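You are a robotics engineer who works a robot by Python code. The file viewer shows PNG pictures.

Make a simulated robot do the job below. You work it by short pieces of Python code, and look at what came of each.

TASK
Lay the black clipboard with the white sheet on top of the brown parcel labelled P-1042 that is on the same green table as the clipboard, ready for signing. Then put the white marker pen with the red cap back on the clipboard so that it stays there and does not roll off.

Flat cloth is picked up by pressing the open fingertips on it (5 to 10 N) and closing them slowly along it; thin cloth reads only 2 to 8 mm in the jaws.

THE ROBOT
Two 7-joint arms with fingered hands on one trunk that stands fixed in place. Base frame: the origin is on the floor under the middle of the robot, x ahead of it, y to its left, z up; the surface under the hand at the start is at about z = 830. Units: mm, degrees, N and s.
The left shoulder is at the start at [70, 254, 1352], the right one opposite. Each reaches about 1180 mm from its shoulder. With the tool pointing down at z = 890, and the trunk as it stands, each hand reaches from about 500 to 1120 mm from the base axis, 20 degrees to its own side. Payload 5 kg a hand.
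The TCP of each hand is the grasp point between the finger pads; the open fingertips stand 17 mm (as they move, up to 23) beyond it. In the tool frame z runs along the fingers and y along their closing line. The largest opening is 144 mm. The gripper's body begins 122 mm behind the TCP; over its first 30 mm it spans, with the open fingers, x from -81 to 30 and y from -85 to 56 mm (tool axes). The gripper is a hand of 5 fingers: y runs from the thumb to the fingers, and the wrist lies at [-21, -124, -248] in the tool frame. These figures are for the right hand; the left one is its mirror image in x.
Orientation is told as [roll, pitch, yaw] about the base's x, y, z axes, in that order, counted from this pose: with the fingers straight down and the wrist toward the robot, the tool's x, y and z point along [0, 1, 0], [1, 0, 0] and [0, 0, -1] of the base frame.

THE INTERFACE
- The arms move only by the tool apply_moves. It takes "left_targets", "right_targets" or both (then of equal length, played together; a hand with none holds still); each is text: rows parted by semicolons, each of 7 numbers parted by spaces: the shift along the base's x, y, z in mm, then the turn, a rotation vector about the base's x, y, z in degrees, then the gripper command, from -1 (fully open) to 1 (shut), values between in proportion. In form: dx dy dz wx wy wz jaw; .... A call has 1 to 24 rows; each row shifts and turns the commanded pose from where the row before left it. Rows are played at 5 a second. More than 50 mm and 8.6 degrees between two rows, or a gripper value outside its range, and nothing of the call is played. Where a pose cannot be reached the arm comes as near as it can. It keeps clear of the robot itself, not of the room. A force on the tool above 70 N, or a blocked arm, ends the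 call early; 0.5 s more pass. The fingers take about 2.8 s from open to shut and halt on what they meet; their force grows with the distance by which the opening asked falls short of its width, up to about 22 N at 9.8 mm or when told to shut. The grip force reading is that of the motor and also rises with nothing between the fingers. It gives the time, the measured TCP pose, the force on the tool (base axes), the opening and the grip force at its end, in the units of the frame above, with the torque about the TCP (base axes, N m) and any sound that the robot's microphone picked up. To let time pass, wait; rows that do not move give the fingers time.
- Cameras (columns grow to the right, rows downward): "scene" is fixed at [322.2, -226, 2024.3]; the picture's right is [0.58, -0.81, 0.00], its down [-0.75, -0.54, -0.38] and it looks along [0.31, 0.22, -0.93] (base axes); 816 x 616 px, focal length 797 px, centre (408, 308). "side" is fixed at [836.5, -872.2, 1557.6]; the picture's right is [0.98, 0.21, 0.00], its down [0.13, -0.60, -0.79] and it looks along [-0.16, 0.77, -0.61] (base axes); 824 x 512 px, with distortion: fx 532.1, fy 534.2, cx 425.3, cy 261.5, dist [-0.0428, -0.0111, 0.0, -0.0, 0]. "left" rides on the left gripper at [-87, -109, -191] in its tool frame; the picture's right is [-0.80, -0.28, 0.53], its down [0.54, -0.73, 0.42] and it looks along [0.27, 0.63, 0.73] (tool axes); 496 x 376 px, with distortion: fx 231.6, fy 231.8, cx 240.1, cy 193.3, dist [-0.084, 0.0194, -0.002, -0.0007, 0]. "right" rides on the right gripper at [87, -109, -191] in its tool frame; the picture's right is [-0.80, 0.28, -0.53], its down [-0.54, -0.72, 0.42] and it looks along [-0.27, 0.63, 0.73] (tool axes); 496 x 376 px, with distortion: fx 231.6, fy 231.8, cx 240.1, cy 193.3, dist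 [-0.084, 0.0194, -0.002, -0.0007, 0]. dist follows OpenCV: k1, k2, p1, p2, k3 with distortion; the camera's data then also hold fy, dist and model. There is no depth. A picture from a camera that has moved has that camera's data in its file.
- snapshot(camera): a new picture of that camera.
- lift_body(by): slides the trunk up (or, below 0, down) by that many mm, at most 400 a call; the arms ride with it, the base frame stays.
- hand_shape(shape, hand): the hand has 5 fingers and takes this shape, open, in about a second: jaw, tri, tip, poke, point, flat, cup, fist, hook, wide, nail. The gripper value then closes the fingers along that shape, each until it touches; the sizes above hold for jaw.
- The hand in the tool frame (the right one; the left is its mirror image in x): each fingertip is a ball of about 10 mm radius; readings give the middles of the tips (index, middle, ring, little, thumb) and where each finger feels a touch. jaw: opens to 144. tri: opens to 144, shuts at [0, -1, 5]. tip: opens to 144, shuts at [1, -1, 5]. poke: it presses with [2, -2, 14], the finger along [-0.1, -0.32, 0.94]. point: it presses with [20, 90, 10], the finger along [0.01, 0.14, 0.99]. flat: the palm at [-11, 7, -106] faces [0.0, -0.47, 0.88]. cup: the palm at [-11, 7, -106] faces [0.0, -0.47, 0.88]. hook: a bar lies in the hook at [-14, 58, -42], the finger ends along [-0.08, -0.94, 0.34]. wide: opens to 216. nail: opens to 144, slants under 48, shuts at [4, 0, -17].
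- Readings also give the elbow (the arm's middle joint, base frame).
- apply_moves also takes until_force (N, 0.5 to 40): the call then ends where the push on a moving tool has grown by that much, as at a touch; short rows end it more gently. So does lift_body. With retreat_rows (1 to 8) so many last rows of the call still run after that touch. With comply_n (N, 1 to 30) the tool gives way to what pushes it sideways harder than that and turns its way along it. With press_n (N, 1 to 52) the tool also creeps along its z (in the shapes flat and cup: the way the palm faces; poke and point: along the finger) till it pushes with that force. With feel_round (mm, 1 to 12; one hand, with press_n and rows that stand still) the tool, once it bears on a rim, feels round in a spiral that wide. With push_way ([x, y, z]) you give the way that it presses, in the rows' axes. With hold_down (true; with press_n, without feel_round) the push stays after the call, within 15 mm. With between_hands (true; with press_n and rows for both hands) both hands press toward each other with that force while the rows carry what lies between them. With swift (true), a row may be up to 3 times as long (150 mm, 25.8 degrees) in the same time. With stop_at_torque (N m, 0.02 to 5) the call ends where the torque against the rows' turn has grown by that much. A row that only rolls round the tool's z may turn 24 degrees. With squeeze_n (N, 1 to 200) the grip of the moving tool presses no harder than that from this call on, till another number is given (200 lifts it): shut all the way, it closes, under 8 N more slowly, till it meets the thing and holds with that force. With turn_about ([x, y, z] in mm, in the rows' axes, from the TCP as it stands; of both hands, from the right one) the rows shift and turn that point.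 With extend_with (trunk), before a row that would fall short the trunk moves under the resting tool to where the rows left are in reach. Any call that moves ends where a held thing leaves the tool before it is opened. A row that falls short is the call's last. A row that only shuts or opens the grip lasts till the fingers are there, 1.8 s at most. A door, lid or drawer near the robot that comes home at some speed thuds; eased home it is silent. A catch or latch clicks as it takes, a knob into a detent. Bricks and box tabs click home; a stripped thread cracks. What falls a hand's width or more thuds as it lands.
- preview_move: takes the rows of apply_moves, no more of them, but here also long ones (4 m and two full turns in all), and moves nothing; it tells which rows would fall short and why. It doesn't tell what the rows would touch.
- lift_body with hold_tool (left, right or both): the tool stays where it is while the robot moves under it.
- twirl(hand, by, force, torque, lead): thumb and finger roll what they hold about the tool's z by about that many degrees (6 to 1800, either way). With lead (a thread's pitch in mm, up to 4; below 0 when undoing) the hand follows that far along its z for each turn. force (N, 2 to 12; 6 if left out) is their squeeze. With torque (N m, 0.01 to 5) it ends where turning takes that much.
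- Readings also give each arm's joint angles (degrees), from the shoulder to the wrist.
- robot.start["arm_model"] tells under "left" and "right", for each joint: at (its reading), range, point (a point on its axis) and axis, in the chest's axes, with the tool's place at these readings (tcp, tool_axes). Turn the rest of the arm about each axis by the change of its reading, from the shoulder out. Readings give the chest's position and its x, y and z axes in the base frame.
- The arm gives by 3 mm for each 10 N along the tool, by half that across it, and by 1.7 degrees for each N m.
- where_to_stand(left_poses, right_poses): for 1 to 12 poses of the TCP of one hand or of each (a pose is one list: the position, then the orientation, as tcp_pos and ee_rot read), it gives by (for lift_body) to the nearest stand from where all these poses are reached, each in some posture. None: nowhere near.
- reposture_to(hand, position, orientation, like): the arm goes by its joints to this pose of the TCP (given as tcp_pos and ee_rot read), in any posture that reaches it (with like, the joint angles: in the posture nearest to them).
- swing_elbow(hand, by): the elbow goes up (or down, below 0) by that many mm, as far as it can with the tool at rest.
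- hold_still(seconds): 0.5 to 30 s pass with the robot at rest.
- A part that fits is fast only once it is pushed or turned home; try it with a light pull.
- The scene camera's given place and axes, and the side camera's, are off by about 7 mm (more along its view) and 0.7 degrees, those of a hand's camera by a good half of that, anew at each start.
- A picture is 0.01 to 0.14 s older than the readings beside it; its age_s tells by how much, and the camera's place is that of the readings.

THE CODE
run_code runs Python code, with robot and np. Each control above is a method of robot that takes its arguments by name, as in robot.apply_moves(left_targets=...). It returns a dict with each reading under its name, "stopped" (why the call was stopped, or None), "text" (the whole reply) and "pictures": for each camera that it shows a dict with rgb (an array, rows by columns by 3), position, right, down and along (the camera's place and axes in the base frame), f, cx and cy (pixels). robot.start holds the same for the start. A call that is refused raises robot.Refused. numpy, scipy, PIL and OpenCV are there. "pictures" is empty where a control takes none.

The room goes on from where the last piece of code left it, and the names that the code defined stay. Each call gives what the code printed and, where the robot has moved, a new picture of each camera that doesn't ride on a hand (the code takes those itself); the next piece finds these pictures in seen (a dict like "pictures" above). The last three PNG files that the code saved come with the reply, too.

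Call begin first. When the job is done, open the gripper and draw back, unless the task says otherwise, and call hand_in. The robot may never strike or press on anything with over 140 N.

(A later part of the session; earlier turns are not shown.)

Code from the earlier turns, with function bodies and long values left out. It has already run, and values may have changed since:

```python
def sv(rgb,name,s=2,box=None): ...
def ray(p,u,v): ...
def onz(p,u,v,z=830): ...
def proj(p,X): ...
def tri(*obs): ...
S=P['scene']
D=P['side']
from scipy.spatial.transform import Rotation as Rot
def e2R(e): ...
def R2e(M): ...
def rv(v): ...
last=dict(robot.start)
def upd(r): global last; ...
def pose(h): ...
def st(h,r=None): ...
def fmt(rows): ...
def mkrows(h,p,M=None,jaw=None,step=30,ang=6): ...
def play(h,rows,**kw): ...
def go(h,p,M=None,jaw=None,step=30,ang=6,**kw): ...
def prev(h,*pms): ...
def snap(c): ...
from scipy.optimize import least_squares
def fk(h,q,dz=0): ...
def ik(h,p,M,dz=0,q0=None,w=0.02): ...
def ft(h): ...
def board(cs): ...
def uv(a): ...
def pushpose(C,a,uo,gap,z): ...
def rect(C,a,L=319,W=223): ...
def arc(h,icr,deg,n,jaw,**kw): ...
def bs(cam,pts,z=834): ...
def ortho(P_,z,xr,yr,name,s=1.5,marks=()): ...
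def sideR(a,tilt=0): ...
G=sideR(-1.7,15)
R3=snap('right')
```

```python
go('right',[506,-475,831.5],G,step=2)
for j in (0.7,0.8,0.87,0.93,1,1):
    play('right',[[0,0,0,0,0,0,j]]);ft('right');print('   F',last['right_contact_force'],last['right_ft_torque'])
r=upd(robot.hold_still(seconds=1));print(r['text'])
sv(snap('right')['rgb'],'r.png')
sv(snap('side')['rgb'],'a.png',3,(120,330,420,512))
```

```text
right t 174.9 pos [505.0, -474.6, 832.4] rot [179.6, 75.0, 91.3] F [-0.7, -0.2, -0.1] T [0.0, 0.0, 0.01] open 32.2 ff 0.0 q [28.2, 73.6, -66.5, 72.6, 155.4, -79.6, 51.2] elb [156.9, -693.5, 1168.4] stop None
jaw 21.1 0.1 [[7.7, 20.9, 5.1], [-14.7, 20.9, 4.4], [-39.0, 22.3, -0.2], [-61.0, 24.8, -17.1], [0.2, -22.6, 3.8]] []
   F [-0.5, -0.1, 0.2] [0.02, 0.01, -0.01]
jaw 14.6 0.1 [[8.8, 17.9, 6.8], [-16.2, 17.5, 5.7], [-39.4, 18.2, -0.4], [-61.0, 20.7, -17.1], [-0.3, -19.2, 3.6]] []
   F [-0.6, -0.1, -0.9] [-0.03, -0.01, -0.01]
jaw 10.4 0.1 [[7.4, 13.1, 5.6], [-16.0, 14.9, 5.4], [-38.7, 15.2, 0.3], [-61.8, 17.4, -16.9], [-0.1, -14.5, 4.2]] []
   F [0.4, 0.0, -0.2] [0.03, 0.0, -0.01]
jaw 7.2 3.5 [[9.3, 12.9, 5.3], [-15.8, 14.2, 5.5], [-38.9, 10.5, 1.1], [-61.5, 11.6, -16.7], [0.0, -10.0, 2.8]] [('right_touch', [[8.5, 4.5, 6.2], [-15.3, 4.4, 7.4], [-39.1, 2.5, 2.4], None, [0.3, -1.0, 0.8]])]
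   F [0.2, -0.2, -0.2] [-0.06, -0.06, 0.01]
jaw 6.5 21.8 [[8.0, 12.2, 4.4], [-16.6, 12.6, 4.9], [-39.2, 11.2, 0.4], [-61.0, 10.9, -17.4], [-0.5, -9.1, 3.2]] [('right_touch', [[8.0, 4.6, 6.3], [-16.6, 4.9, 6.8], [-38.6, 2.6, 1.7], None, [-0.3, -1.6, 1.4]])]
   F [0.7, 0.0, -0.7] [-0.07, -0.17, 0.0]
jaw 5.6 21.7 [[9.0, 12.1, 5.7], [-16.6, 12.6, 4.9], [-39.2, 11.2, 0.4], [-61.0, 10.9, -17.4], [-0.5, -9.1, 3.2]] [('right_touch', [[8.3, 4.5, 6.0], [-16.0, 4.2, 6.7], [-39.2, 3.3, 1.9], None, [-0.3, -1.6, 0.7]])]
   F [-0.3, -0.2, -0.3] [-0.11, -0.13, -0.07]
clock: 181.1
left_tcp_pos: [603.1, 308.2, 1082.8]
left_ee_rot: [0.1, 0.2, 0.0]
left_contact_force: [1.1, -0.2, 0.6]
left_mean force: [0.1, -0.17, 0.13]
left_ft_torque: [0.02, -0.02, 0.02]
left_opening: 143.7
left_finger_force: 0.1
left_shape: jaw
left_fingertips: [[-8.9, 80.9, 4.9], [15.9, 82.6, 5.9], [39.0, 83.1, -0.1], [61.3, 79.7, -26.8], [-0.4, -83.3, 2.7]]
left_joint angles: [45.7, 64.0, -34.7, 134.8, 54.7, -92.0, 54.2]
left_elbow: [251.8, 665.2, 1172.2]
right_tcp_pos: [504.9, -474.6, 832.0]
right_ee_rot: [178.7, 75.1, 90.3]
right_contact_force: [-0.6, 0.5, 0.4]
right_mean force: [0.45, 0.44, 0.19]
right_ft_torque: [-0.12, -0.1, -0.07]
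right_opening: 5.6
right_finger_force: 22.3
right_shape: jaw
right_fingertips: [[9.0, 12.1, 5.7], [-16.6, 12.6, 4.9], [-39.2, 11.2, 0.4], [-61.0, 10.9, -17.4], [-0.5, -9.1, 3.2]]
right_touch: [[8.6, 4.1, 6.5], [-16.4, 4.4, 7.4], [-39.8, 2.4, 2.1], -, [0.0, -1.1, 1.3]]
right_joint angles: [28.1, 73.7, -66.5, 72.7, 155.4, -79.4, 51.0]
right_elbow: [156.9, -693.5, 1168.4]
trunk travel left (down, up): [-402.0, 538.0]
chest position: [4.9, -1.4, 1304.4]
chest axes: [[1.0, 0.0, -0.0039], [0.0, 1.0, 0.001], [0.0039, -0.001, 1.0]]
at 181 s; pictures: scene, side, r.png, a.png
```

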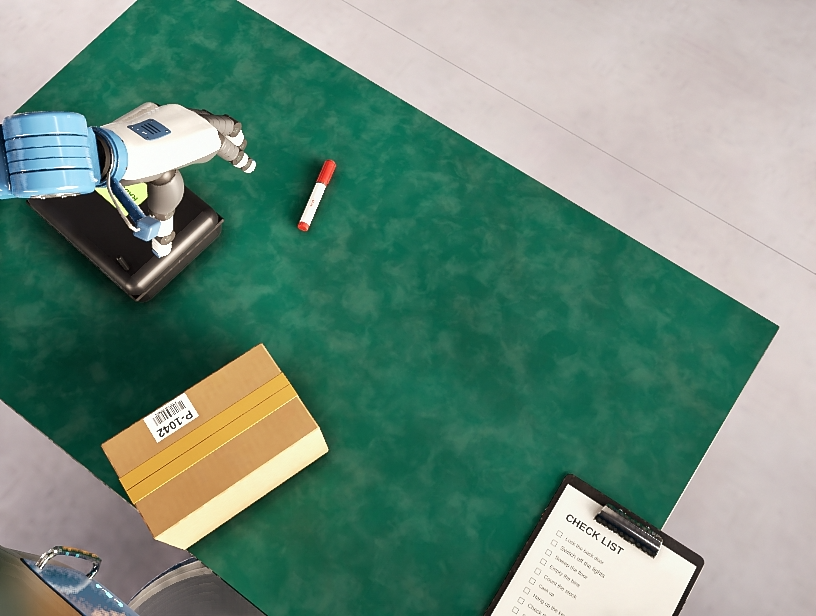

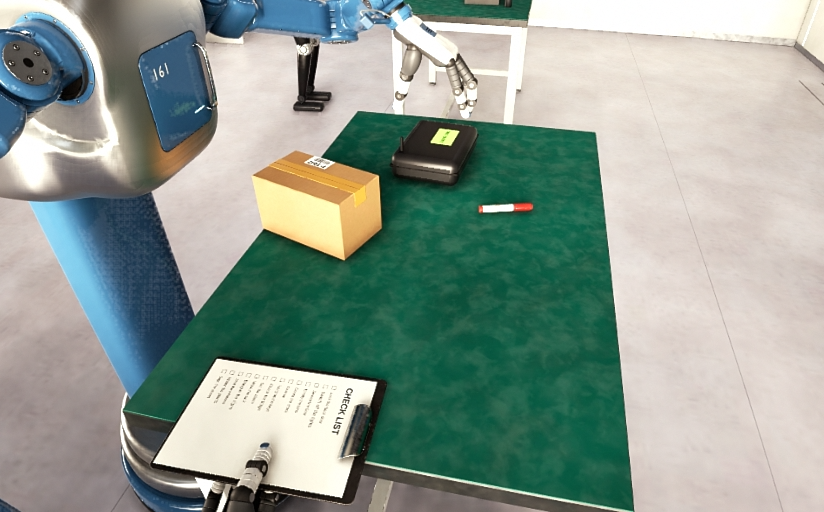

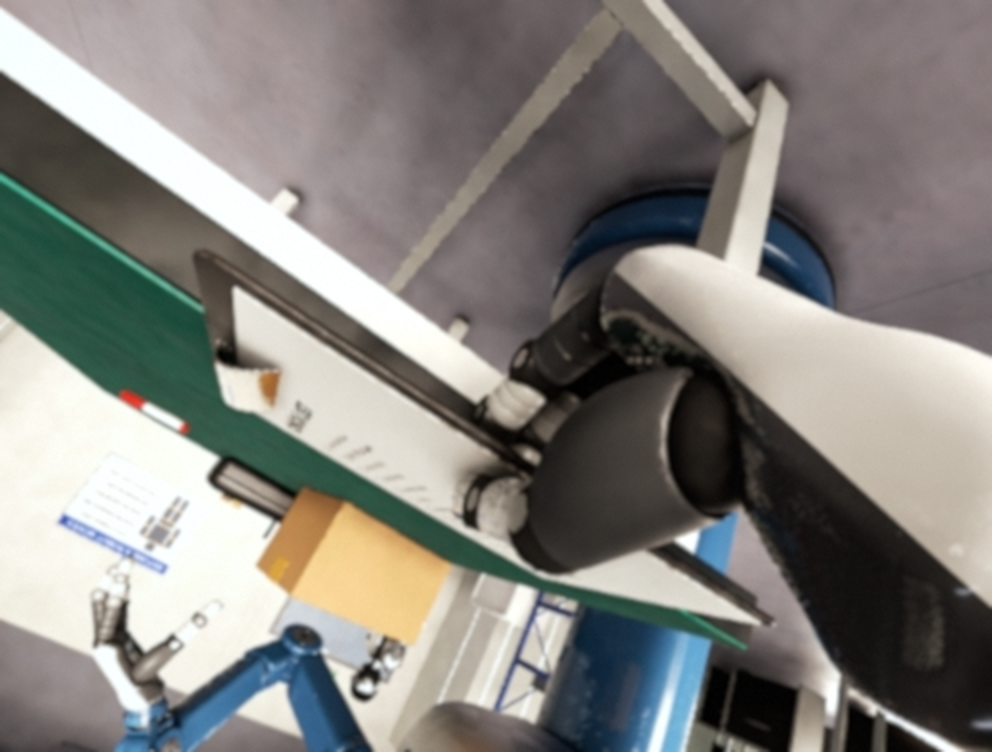

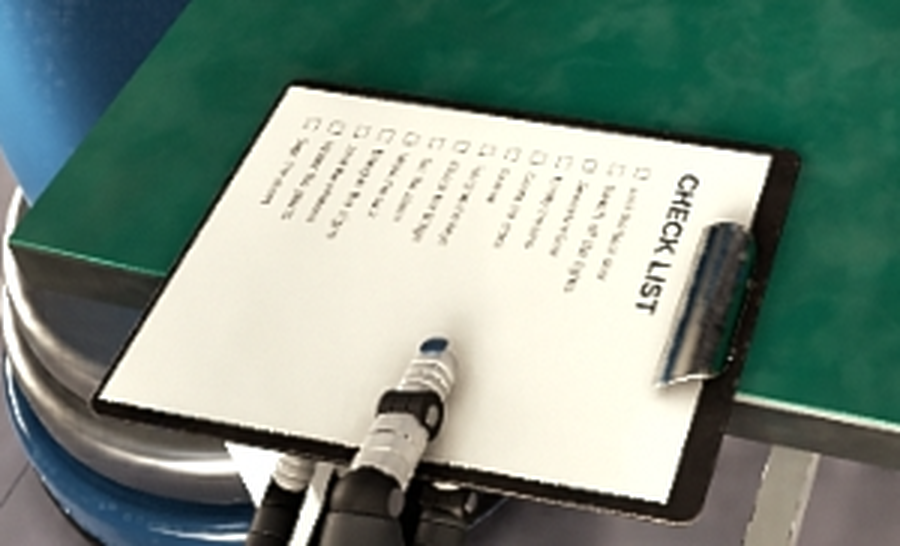

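```python
for k in range(3):
    play('right',[[0,0.5,2,0,0,0,1]]*5);st('right');ft('right')
r=upd(robot.hold_still(seconds=2));print(r['right_mean force'],r['right_ft_torque'])
R4=snap('right');D4=snap('side');S4=snap('scene')
sv(R4['rgb'],'r.png')
sv(D4['rgb'],'a.png',3,(120,330,420,512))
```

```text
right t 182.6 pos [506.6, -472.2, 843.5] rot [179.7, 75.1, 91.4] F [0.2, -0.3, -1.3] T [-0.15, -0.01, 0.01] open 5.4 ff 21.9 q [28.2, 74.8, -66.2, 74.4, 155.4, -78.9, 52.0] elb [156.1, -697.6, 1176.3] stop None
jaw 5.4 21.9 [[9.0, 12.1, 5.7], [-15.7, 12.0, 4.2], [-39.2, 9.0, -0.8], [-61.0, 10.9, -17.4], [0.9, -8.6, 3.4]] [('right_touch', [[9.2, 4.8, 7.1], [-14.7, 3.7, 7.3], [-38.1, 1.2, 1.9], None, [0.4, -0.3, 1.5]])]
right t 183.9 pos [505.0, -468.9, 852.3] rot [179.7, 75.2, 91.3] F [-0.3, 0.1, -2.5] T [-0.13, 0.0, -0.02] open 4.0 ff 21.9 q [28.3, 75.7, -65.8, 76.1, 155.5, -78.4, 52.9] elb [152.2, -697.3, 1183.5] stop None
jaw 4.0 21.9 [[7.5, 13.2, 6.1], [-15.5, 11.5, 4.7], [-38.8, 9.2, 0.1], [-61.0, 10.9, -17.4], [0.9, -8.6, 3.4]] [('right_touch', [[8.7, 5.9, 7.0], [-14.6, 3.9, 7.1], [-39.2, 1.3, 1.2], None, [0.0, -1.4, 0.8]])]
right t 185.2 pos [504.5, -466.2, 862.9] rot [179.7, 75.2, 91.4] F [-0.5, -0.6, -2.6] T [-0.17, -0.01, 0.01] open 4.3 ff 22.4 q [28.4, 76.7, -65.5, 77.7, 155.7, -78.0, 53.6] elb [148.6, -701.0, 1191.0] stop None
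jaw 4.3 22.4 [[7.5, 11.8, 4.5], [-15.5, 11.5, 4.7], [-38.8, 9.2, 0.1], [-61.0, 10.9, -17.4], [0.9, -8.6, 3.4]] [('right_touch', [[8.8, 6.4, 7.3], [-14.3, 4.3, 7.1], [-38.7, 0.5, 2.2], None, [-0.2, -1.1, 0.7]])]
[0.16, -0.02, -2.36] [-0.15, 0.0, 0.01]
at 187 s; pictures: scene, side, r.png, a.png
```

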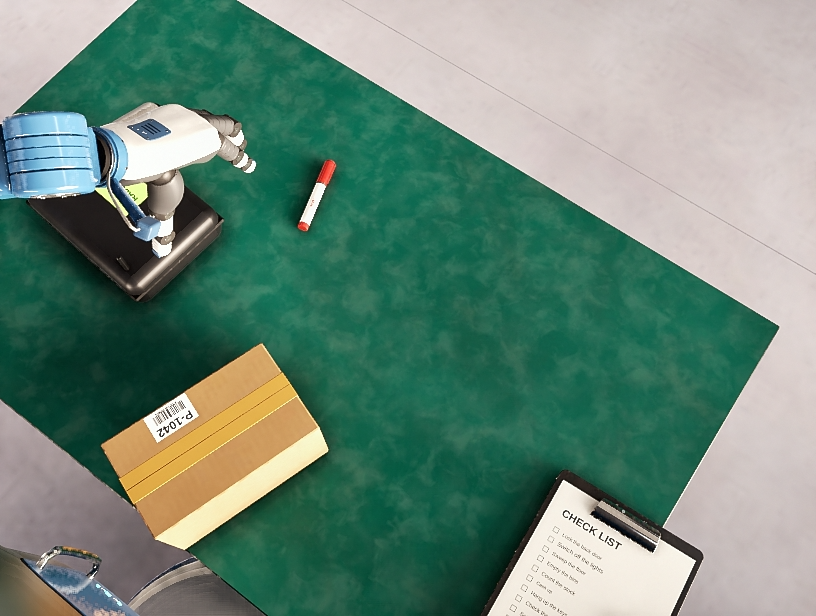

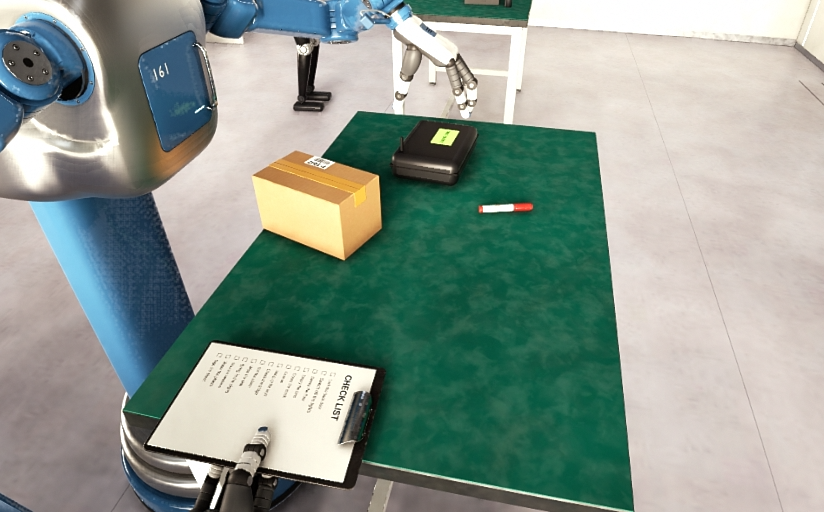

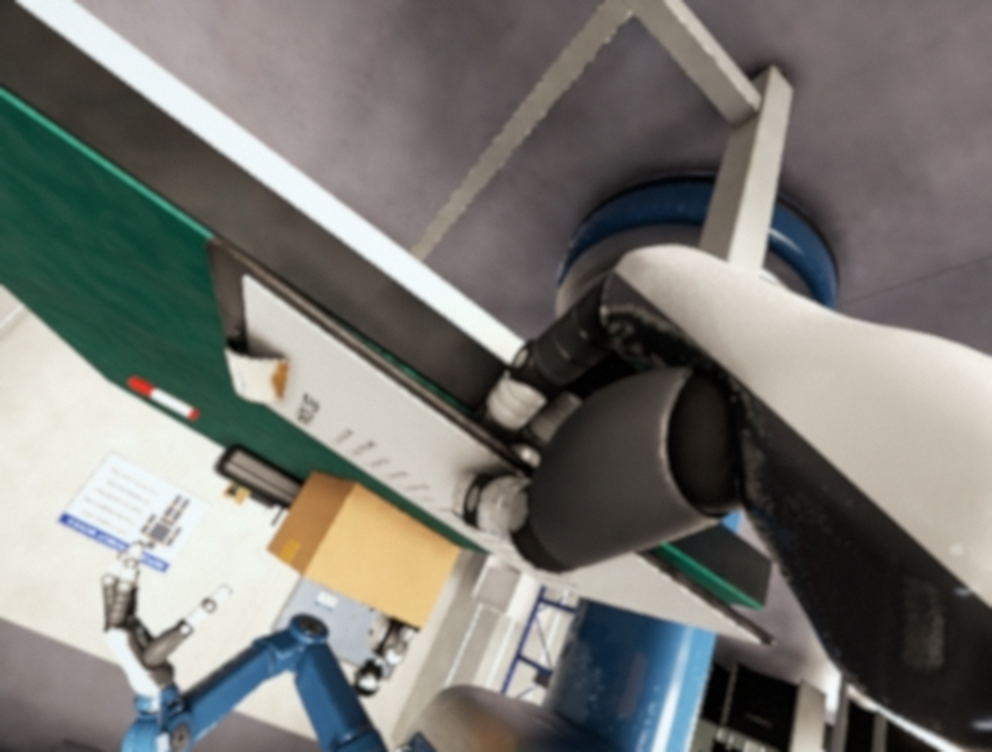

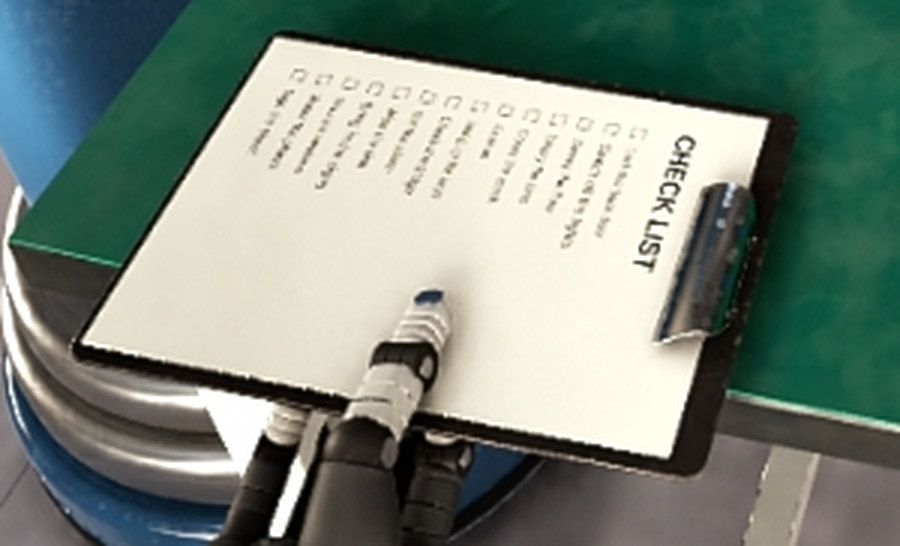

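```python
def px(l,o=(120,330),s=3): return [((a+0.5)/s-0.5+o[0],(b+0.5)/s-0.5+o[1]) for a,b in l]
W0=np.array([onz(D4,*q,834) for q in px([(290,87),(102,402),(667,504),(770,154)])]);print(W0,board(W0))
c0,a0_,_,_=board(W0);SH=(W0-[*c0,834])@rv([0,0,a0_]);print(SH)
def fitpose(obs,x0):
    def f(x):
        Mx=rv(x[3:]);return np.concatenate([proj(cam,x[:3]+Mx@SH[i])-np.array(q) for cam,i,q in obs])
    s=least_squares(f,x0);return s.x,np.abs(s.fun).max()
x,e=fitpose([(D4,i,q) for i,q in enumerate(px([(276,37),(80,346),(671,458),(767,118)]))],[*c0,860,0,0,0]);print(x,e)
p,M=pose('right');Bh=M.T@(x[:3]-p);BRh=M.T@rv(x[3:]);print(Bh)
# parcel top
PC=np.array([[506.6,157.6],[270.9,239.4],[225.1,100.7],[459,19.3]]);print(PC.mean(0))
print([onz(D4,*q,975) for q in [(379,175),(296,151),(252,175),(341,206)]])
for dz in (200,250,300):
    print('dz',dz)
    for p_,M_ in [([500,-440,1090],sideR(0,18)),([430,-200,1090],sideR(10,18)),([345,25,1050],sideR(19,18)),([345,25,975],sideR(19,18))]:
        q,e,pts=ik('right',np.array(p_),M_,dz,q0=last['right_joint angles']);print(p_,q,round(e,1),pts[3],pts[5])
```

```text
[[ 331.1 -314.1  834. ]
 [ 343.4 -527.8  834. ]
 [ 639.9 -515.8  834. ]
 [ 629.4 -301.7  834. ]] (array([ 486. , -414.8]), np.float64(2.3564477044437475), np.float64(297.64671355622653), np.float64(214.20596753031194))
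[[-150.6  107.     0. ]
 [-147.1 -107.     0. ]
 [ 149.7 -107.2    0. ]
 [ 148.   107.2    0. ]]
[ 486.2 -409.2  867.5   -1.7    3.3    3.3] 0.4839115033957455
[-16.6  10.   56.7]
[365.4 129.2]
[array([511.1, 158.7, 975. ]), array([276.7, 235.4, 975. ]), array([226.1, 100.3, 975. ]), array([470.4,  14.3, 975. ])]
dz 200
[500, -440, 1090] [ 26.   74.  -65.9  77.2 158.8 -76.   51.6] 0.0 [ 152.2 -693.4 1415.6] [ 478.7 -714.4 1131.4]
[430, -200, 1090] [ 11.6  74.7 -63.2 113.1 161.  -33.3  52.1] 0.0 [ 115.8 -695.4 1405.5] [ 361.4 -466.6 1131.4]
[345, 25, 1050] [  5.2  53.7 -72.7 123.2 151.6   2.7  49. ] 0.0 [ 107.2 -609.5 1250.9] [ 235.5 -227.6 1091.4]
[345, 25, 975] [ -1.6  47.8 -66.1 112.  149.7  -5.5  46. ] 0.0 [  73.8 -577.5 1214.5] [ 235.5 -227.6 1016.4]
dz 250
[500, -440, 1090] [ 25.   68.9 -66.4  70.2 157.6 -77.5  48.6] 0.0 [ 165.8 -677.4 1429. ] [ 478.7 -714.4 1131.4]
[430, -200, 1090] [ 11.   70.1 -64.6 106.6 161.  -35.2  48.8] 0.0 [ 120.2 -681.6 1420.2] [ 361.4 -466.6 1131.4]
[345, 25, 1050] [  0.3  49.9 -68.1 115.8 149.9  -2.7  47.4] 0.0 [  84.1 -589.1 1276.4] [ 235.5 -227.6 1091.4]
[345, 25, 975] [ -4.4  43.5 -62.9 104.  150.2 -11.   42.5] 0.0 [  57.5 -552.  1242. ] [ 235.5 -227.6 1016.4]
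dz 300
[500, -440, 1090] [ 24.4  63.3 -66.9  61.9 156.3 -79.7  45.6] 0.0 [ 180.9 -655.7 1440.8] [ 478.7 -714.4 1131.5]
[430, -200, 1090] [ 10.4  65.4 -65.5  99.6 161.  -37.6  45.7] 0.0 [ 124.  -664.5 1435.3] [ 361.4 -466.6 1131.4]
[345, 25, 1050] [ -3.2  45.7 -64.4 108.1 149.9  -8.2  44.3] 0.0 [  64.9 -565.1 1303. ] [ 235.5 -227.6 1091.4]
[345, 25, 975] [ -5.8  39.1 -60.6  95.4 151.5 -16.4  38.4] 0.0 [  47.8 -524.  1270.8] [ 235.5 -227.6 1016.4]
at 187 s; pictures: none, as the robot has not moved
```

```python
upd(robot.lift_body(by=165));st('right');ft('right')
p,M=pose('right')
Mlev=rv([0,0,-8])@BRh.T    # tool orientation that makes the board level with yaw -8
prev('right',([470,-290,1030],Mlev))
go('right',[470,-290,1030],Mlev,step=12,ang=2);ft('right')
upd(robot.lift_body(by=170,hold_tool='right'));st('right');ft('right');print(last['chest position'])
R4=snap('right');sv(R4['rgb'],'r.png')
```

```text
right t 189.8 pos [506.2, -467.0, 1027.9] rot [179.7, 75.2, 91.4] F [0.0, -0.2, -2.4] T [-0.17, 0.02, -0.01] open 4.7 ff 21.8 q [28.6, 76.7, -65.8, 77.6, 155.8, -77.9, 53.6] elb [147.7, -699.4, 1353.6] stop None
jaw 4.7 21.8 [[7.5, 11.8, 4.5], [-15.1, 12.3, 4.8], [-38.8, 9.2, 0.1], [-61.0, 10.9, -17.4], [0.4, -8.4, 3.1]] [('right_touch', [[9.5, 6.1, 7.7], [-15.6, 3.8, 7.4], [-38.7, 0.0, 2.1], None, [0.1, -0.8, 1.0]])]
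every row is in reach
right fingertips at the last pose, as now bent (base frame): [[480.0, -283.0, 1021.0], [457.0, -280.0, 1019.0], [432.0, -281.0, 1019.0], [408.0, -293.0, 1011.0], [469.0, -290.0, 1040.0]]
right t 193.6 pos [468.5, -290.8, 1031.4] rot [169.1, 72.9, 70.2] F [-0.3, 0.2, -2.5] T [-0.14, 0.04, 0.02] open 3.5 ff 21.8 q [14.4, 80.6, -61.4, 107.5, 164.9, -42.9, 49.3] elb [114.4, -711.5, 1370.9] stop None
jaw 3.5 21.8 [[7.5, 11.8, 4.5], [-15.1, 12.3, 4.8], [-38.8, 9.2, 0.1], [-61.0, 10.9, -17.4], [0.4, -8.4, 3.1]] [('right_touch', [[8.3, 5.7, 6.5], [-14.2, 3.5, 7.2], [-39.4, 0.9, 1.7], None, [0.2, -1.2, 1.1]])]
right t 196.8 pos [468.6, -289.2, 1029.0] rot [169.3, 73.0, 70.2] F [-0.3, -0.1, -2.5] T [-0.12, 0.02, -0.01] open 4.5 ff 21.9 q [11.2, 63.1, -62.9, 84.3, 160.9, -49.6, 41.4] elb [133.5, -656.9, 1407.8] stop None
jaw 4.5 21.9 [[7.5, 11.8, 4.5], [-15.3, 12.2, 5.1], [-38.3, 9.7, 0.8], [-61.0, 10.9, -17.4], [0.4, -8.4, 3.1]] [('right_touch', [[8.6, 4.8, 6.9], [-15.7, 4.0, 7.7], [-37.6, 2.0, 1.5], None, [-0.7, -1.5, 1.0]])]
[5.9, -0.4, 1639.5]
at 197 s; pictures: scene, side, r.png
```

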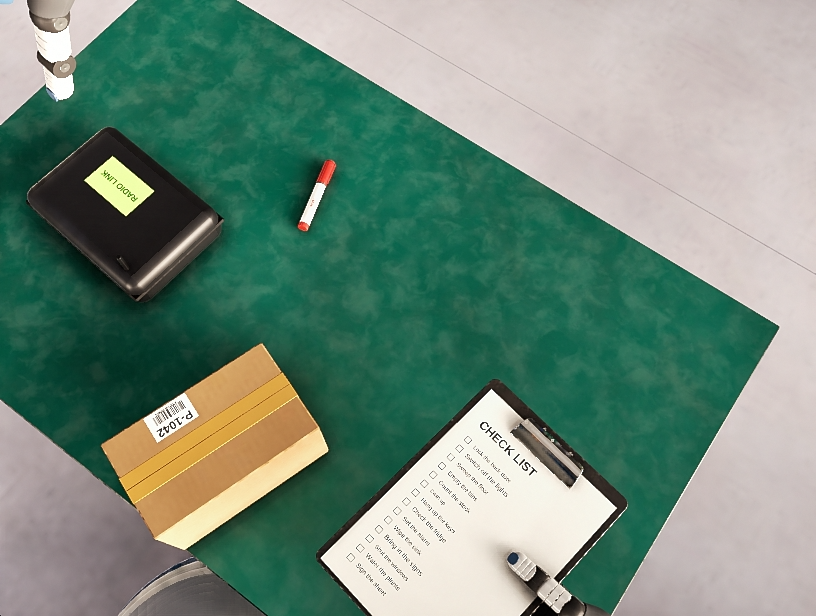

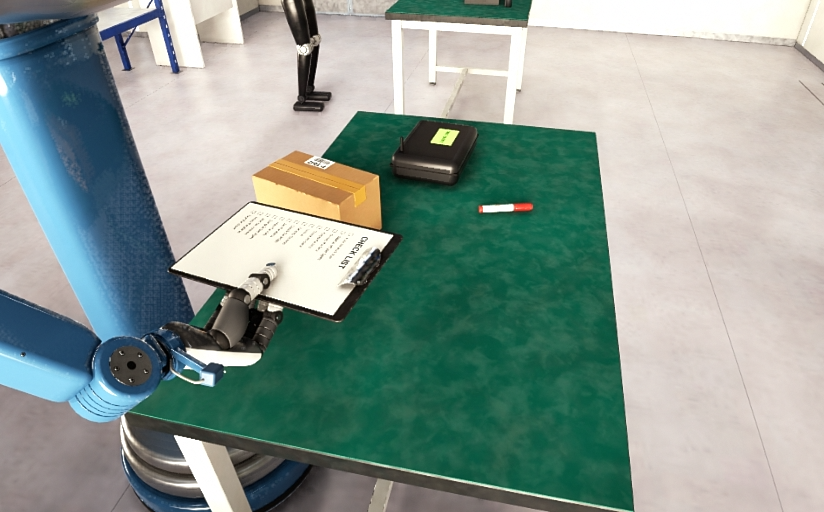

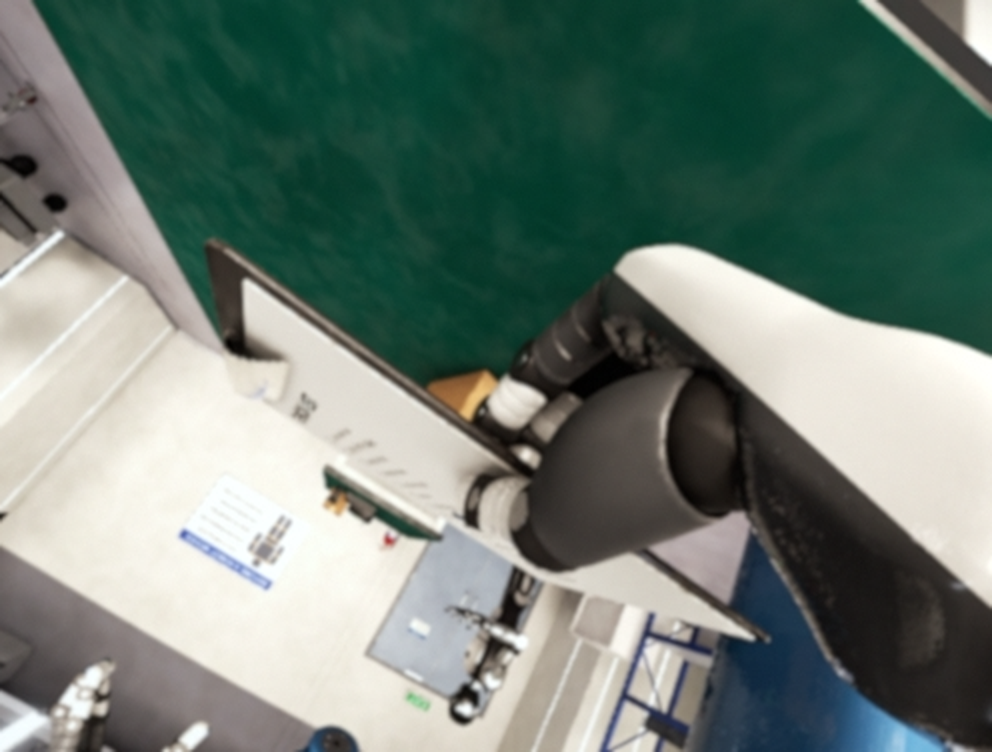

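```python
D5=seen['side'];S5=seen['scene']
for q in [(100,30),(130,125),(160,220),(185,300),(0,115),(45,225),(85,320)]:
    o,d=ray(D5,*q);t=-(o[:2]@d[:2])/(d[:2]@d[:2]);X=o+t*d;print(q,X,np.linalg.norm(X[:2]).round(1))
x,e=fitpose([(D5,0,(252,202.5)),(D5,1,(171,268)),(D5,2,(332,315)),(D5,3,(393,235)),(S5,0,(321,558)),(S5,2,(615,510)),(S5,3,(490,389))],[470,-230,1030,0,0,-8]);print(x,e)
x,e=fitpose([(D5,0,(252,202.5)),(D5,1,(171,268)),(D5,2,(332,315)),(D5,3,(393,235))],[470,-230,1030,0,0,-8]);print(x,e)
p,M=pose('right');print('pred',p+M@Bh,Rot.from_matrix(M@BRh).as_rotvec(degrees=True))
Mp=rv([0,0,-19.1])@BRh.T
up,vp=uv(-19.1)
Tp=np.array([368,128])-(73.5+27)*vp+11.6*up;print(Tp)
prev('right',([*(Tp-110*vp+30*up),1025],Mp),([*Tp,1020],Mp),([*Tp,975],Mp),([*(Tp-100*vp),975],Mp))
```

```text
(100, 30) [  19.5   17.9 1306.3] 26.5
(130, 125) [  17.6   16.2 1115.5] 24.0
(160, 220) [ 13.5  12.5 881.1] 18.4
(185, 300) [  7.4   7.  634.9] 10.1
(0, 115) [-113.  -148.3 1197.5] 186.4
(45, 225) [-118.9 -159.3  962.2] 198.8
(85, 320) [-125.9 -173.3  704.2] 214.2
[ 458.1 -220.9 1026.8    0.3   -0.1   -9.9] 2.5851168831547966
[ 463.2 -227.  1033.4   -0.2   -0.6  -10.2] 0.8708690679556526
pred [ 461.4 -230.  1034.9] [ 0.2  0.3 -7.9]
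[346.1  29.2]
every row is in reach
right fingertips at the last pose, as now bent (base frame): [[324.0, -61.0, 967.0], [302.0, -52.0, 965.0], [279.0, -50.0, 965.0], [253.0, -57.0, 957.0], [313.0, -65.0, 986.0]]
at 197 s; pictures: scene, side
```

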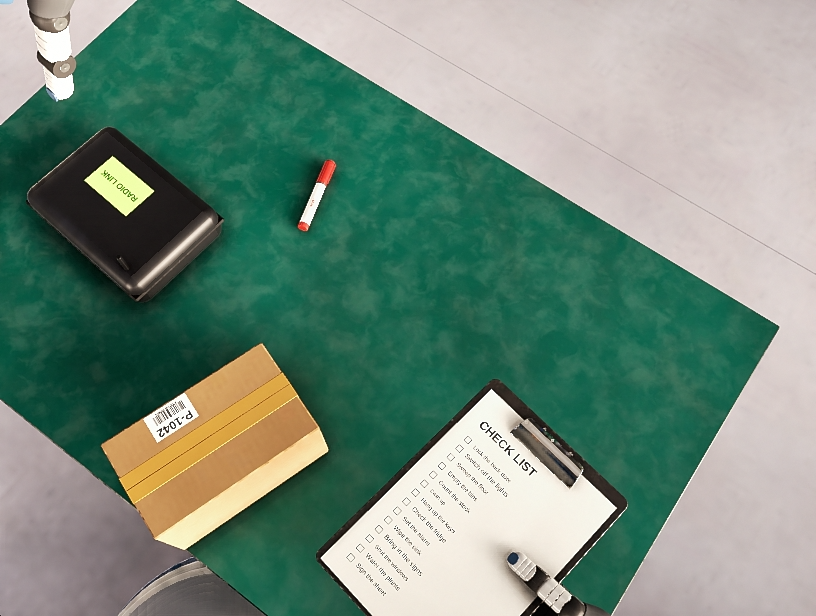

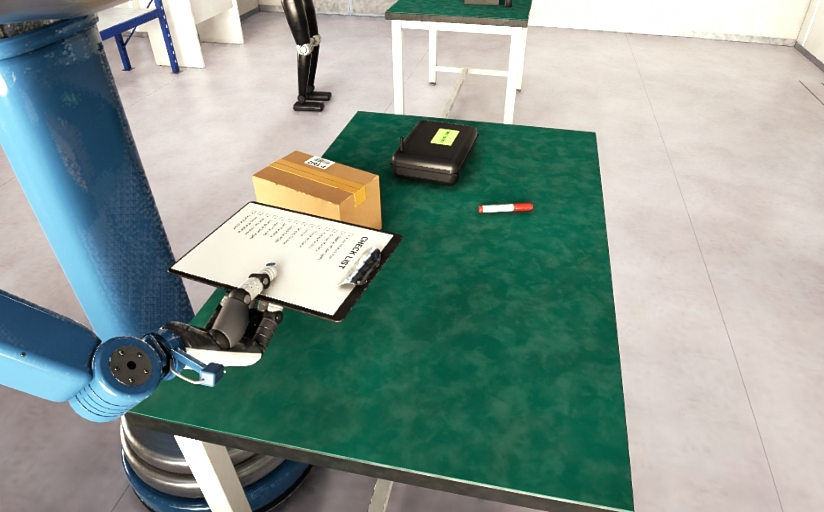

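```python
Mp=rv([0,0,-17.4])@BRh.T
go('right',[*(Tp-110*vp+30*up),1025],Mp,step=12,ang=2)
go('right',[*(Tp-20*vp),1015],Mp,step=10,ang=2);ft('right')
R4=snap('right');sv(R4['rgb'],'r.png')
D5=snap('side');S5=snap('scene')
sv(D5['rgb'],'a.png',4,(170,110,430,300));sv(S5['rgb'],'b.png',3,(50,310,400,616))
```

```text
right t 201.9 pos [337.5, -87.1, 1026.5] rot [167.8, 73.5, 59.2] F [0.3, -0.7, -2.3] T [-0.13, 0.06, 0.0] open 4.4 ff 21.9 q [-18.5, 50.7, -44.9, 107.5, 139.7, -20.1, 48.4] elb [-6.4, -597.4, 1332.6] stop None
right t 204.4 pos [340.1, 11.1, 1014.4] rot [167.3, 73.1, 58.6] F [0.3, 0.0, -2.8] T [-0.13, 0.04, -0.03] open 4.5 ff 22.3 q [-10.4, 43.5, -56.0, 106.1, 132.7, -11.3, 53.7] elb [24.7, -554.7, 1283.2] stop None
jaw 4.5 22.3 [[7.5, 11.8, 4.5], [-15.3, 12.2, 5.1], [-38.7, 9.0, -0.2], [-61.0, 10.9, -17.4], [0.4, -8.4, 3.1]] [('right_touch', [[9.1, 4.9, 7.0], [-15.0, 3.6, 7.0], [-37.3, 0.8, 2.9], None, [0.0, -1.0, 1.1]])]
at 204 s; pictures: scene, side, r.png, a.png, b.png
```

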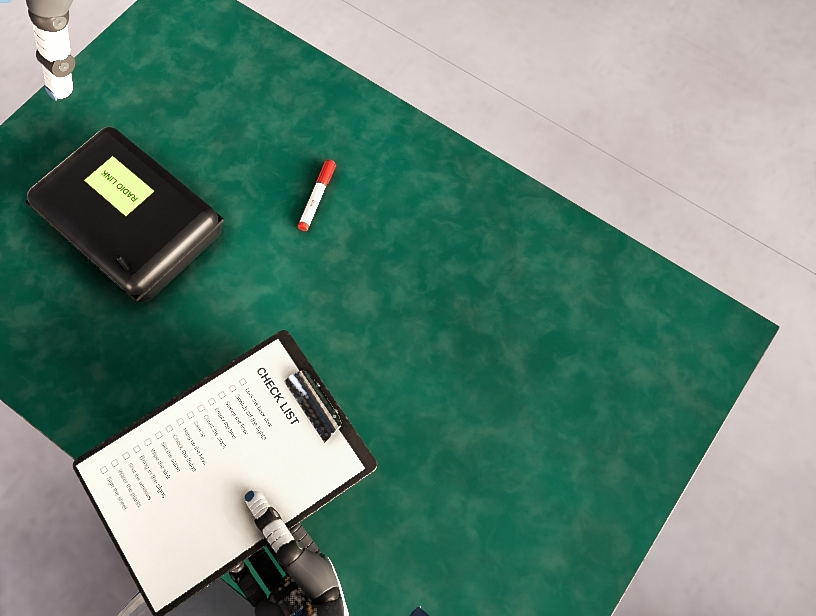

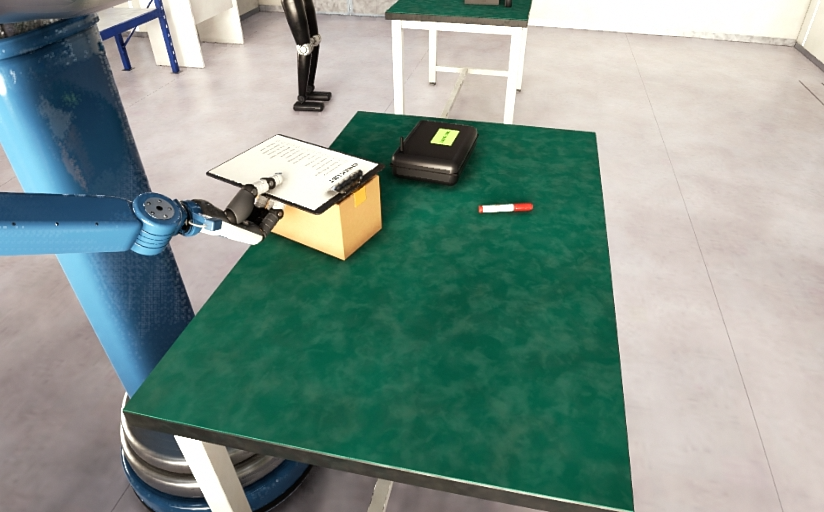

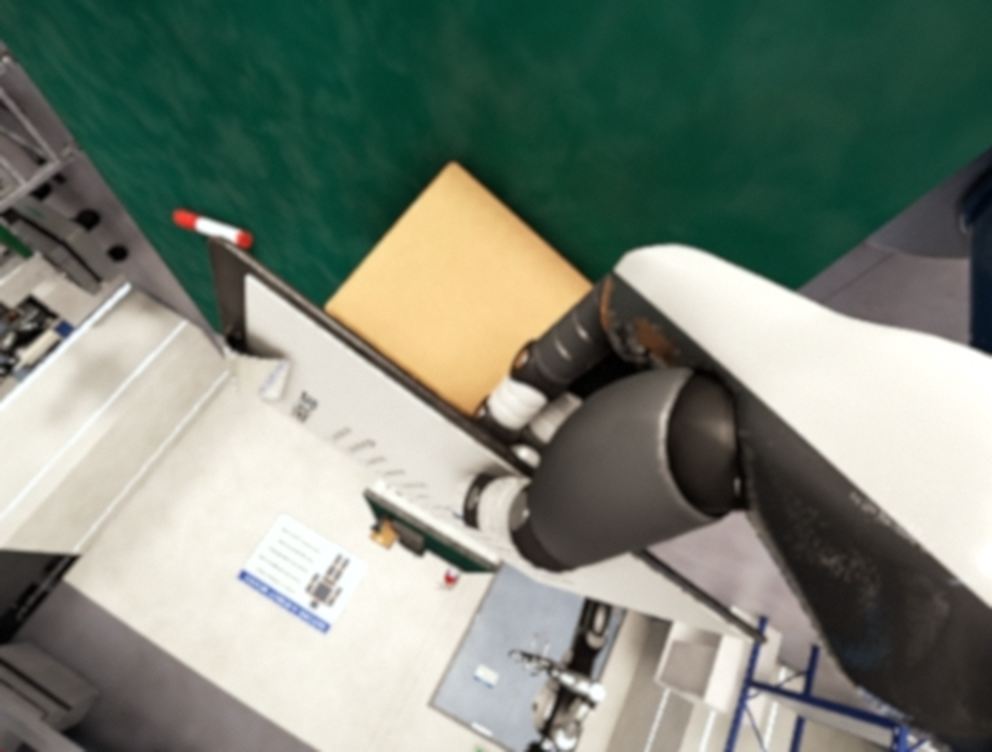

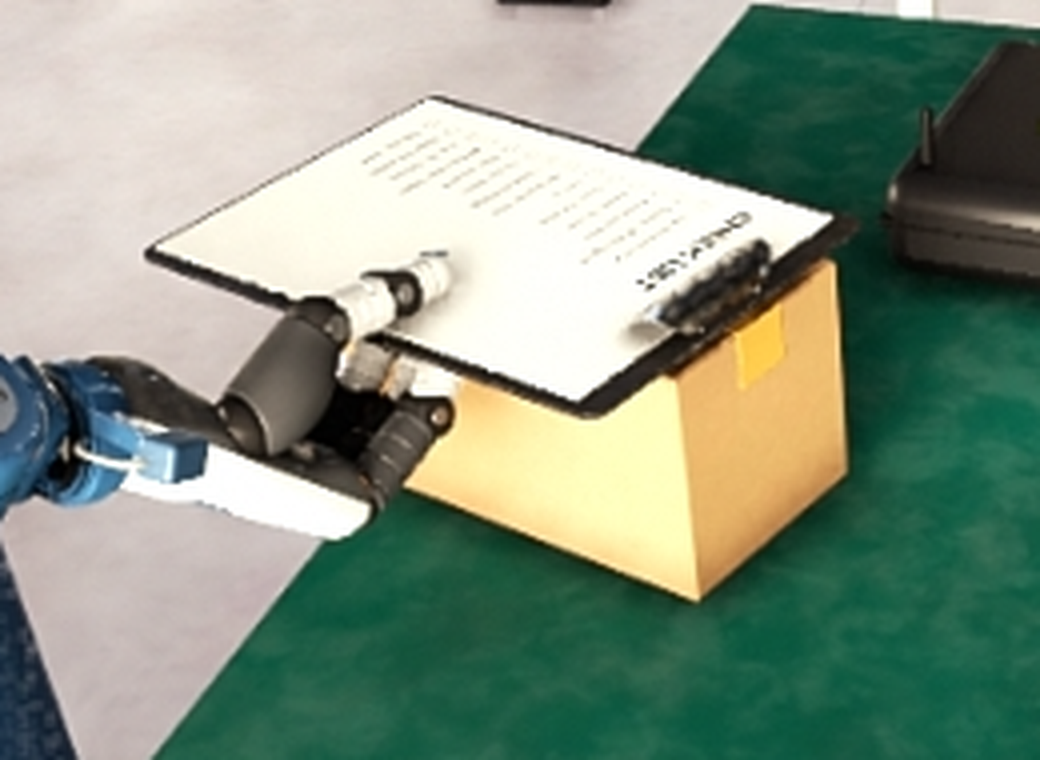

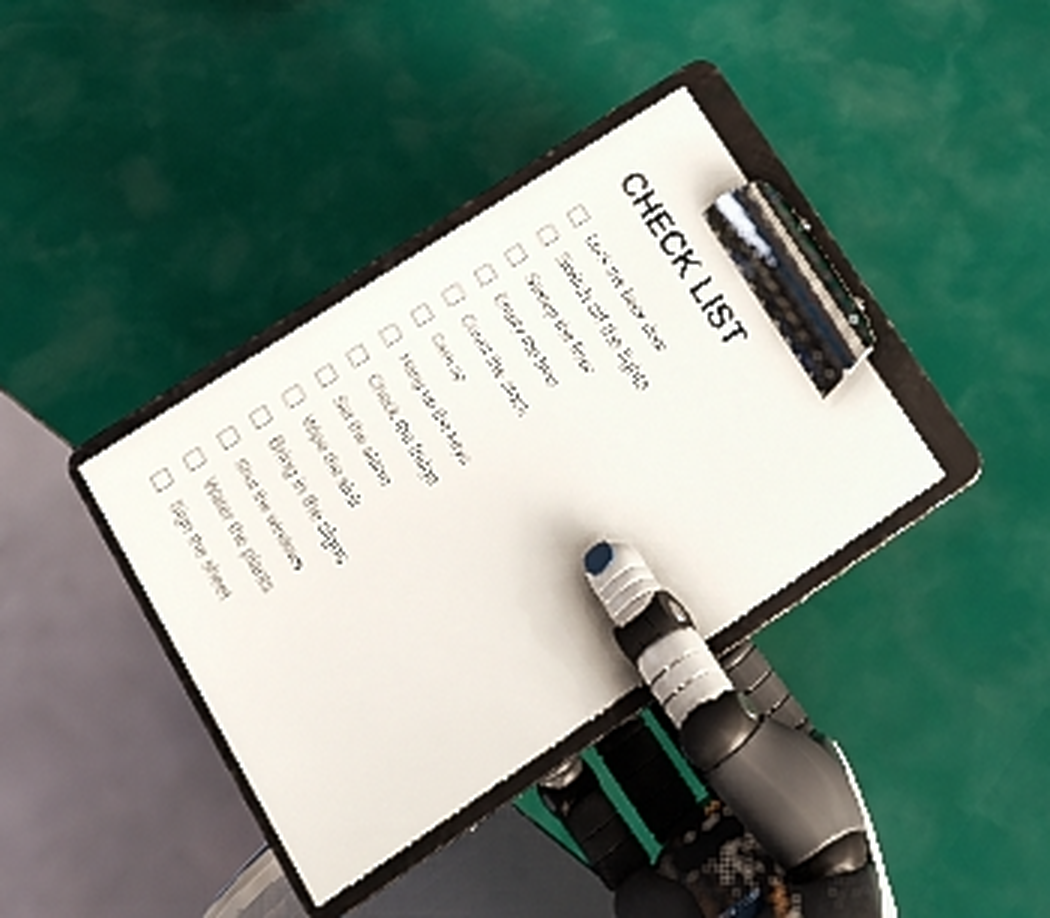

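```python
print('parcel corner bottom by hand cam',onz(R4,226.5,79.5,830),'side edge pt',onz(R4,295,144,830))
print('tri',tri((R4,226.5,79.5),(D5,344.3,260.3)))
dd=px([(432,99),(153,250),(578,402),(834,217)],(170,110),4);ss=px([(78,467),(318,907),(946,474),(686,86)],(50,310),3)
for obs in ([(D5,i,q) for i,q in enumerate(dd)],[(S5,i,q) for i,q in enumerate(ss)],[(D5,i,q) for i,q in enumerate(dd)]+[(S5,i,q) for i,q in enumerate(ss)]):
    print(fitpose(obs,[345,75,1020,0,0,-19]))
p,M=pose('right');print('pred',p+M@Bh)
print('parcel top corner',tri((D5,378.3,174.8),(S,262,344)),tri((D,341,206),(S,319,428)))
```

```text
parcel corner bottom by hand cam [462.6   7.7 830. ] side edge pt [336.4  56.3 830. ]
tri (array([463.7,  10.8, 831.2]), [3.2, 3.2])
(array([ 346.8,   72.9, 1020. ,    0.4,   -0.2,  -19.3]), np.float64(0.4149658413278985))
(array([ 342. ,   79.7, 1019.1,   -2.5,   -0.4,  -19.7]), np.float64(0.916695911735701))
(array([ 342.3,   80.5, 1015.3,   -0.1,    0. ,  -19.6]), np.float64(1.4527345990572371))
pred [ 342.9   70.7 1019.9]
parcel top corner (array([508. , 158.6, 974.5]), [1.5, 1.5]) (array([463.1,  23. , 967.4]), [3.5, 3.5])
at 204 s; pictures: none, as the robot has not moved
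```

```python
play('right',[[3*vp[0],3*vp[1],-5,0,0,0,1]]*4);st('right')
r=play('right',[[0,0,-1.2,0,0,0,1]]*24,until_force=2.0);st('right');ft('right')
r=upd(robot.hold_still(seconds=1));print(r['right_mean force'],r['right_ft_torque'])
R4=snap('right');sv(R4['rgb'],'r.png')
D5=snap('side')
sv(D5['rgb'],'a.png',4,(170,110,430,300))
```

```text
right t 205.6 pos [343.3, 22.8, 995.5] rot [168.5, 73.0, 59.8] F [-0.2, 0.0, -2.5] T [-0.16, 0.04, 0.01] open 4.5 ff 22.0 q [-10.3, 40.5, -55.4, 102.4, 132.5, -13.2, 52.8] elb [23.3, -534.6, 1266.7] stop None
STOP stopped in row 18 (right hand): the force on the tool changed by as much as was asked; the commanded pose now lies on the row's line, as far along as the tool got
right t 209.6 pos [344.3, 23.4, 976.6] rot [168.6, 72.9, 60.1] F [-0.1, -0.1, -1.5] T [-0.12, 0.1, 0.0] open 4.1 ff 21.8 q [-11.3, 38.4, -53.6, 99.2, 132.5, -15.6, 51.2] elb [16.5, -523.5, 1259.9] stop stopped in row 18 (right hand): the force on the tool changed by as much as was asked; the commanded pose now lies on the row's line, as far along as the tool got
jaw 4.1 21.8 [[9.9, 11.6, 5.1], [-15.7, 11.3, 4.9], [-38.7, 9.0, -0.2], [-61.0, 10.9, -17.4], [1.3, -8.9, 3.7]] [('right_touch', [[10.1, 4.7, 7.0], [-15.2, 2.7, 7.0], [-37.6, 0.8, 1.8], None, [0.1, -1.5, 0.7]])]
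[0.02, -0.3, -1.45] [-0.14, 0.11, 0.02]
at 211 s; pictures: scene, side, r.png, a.png
```

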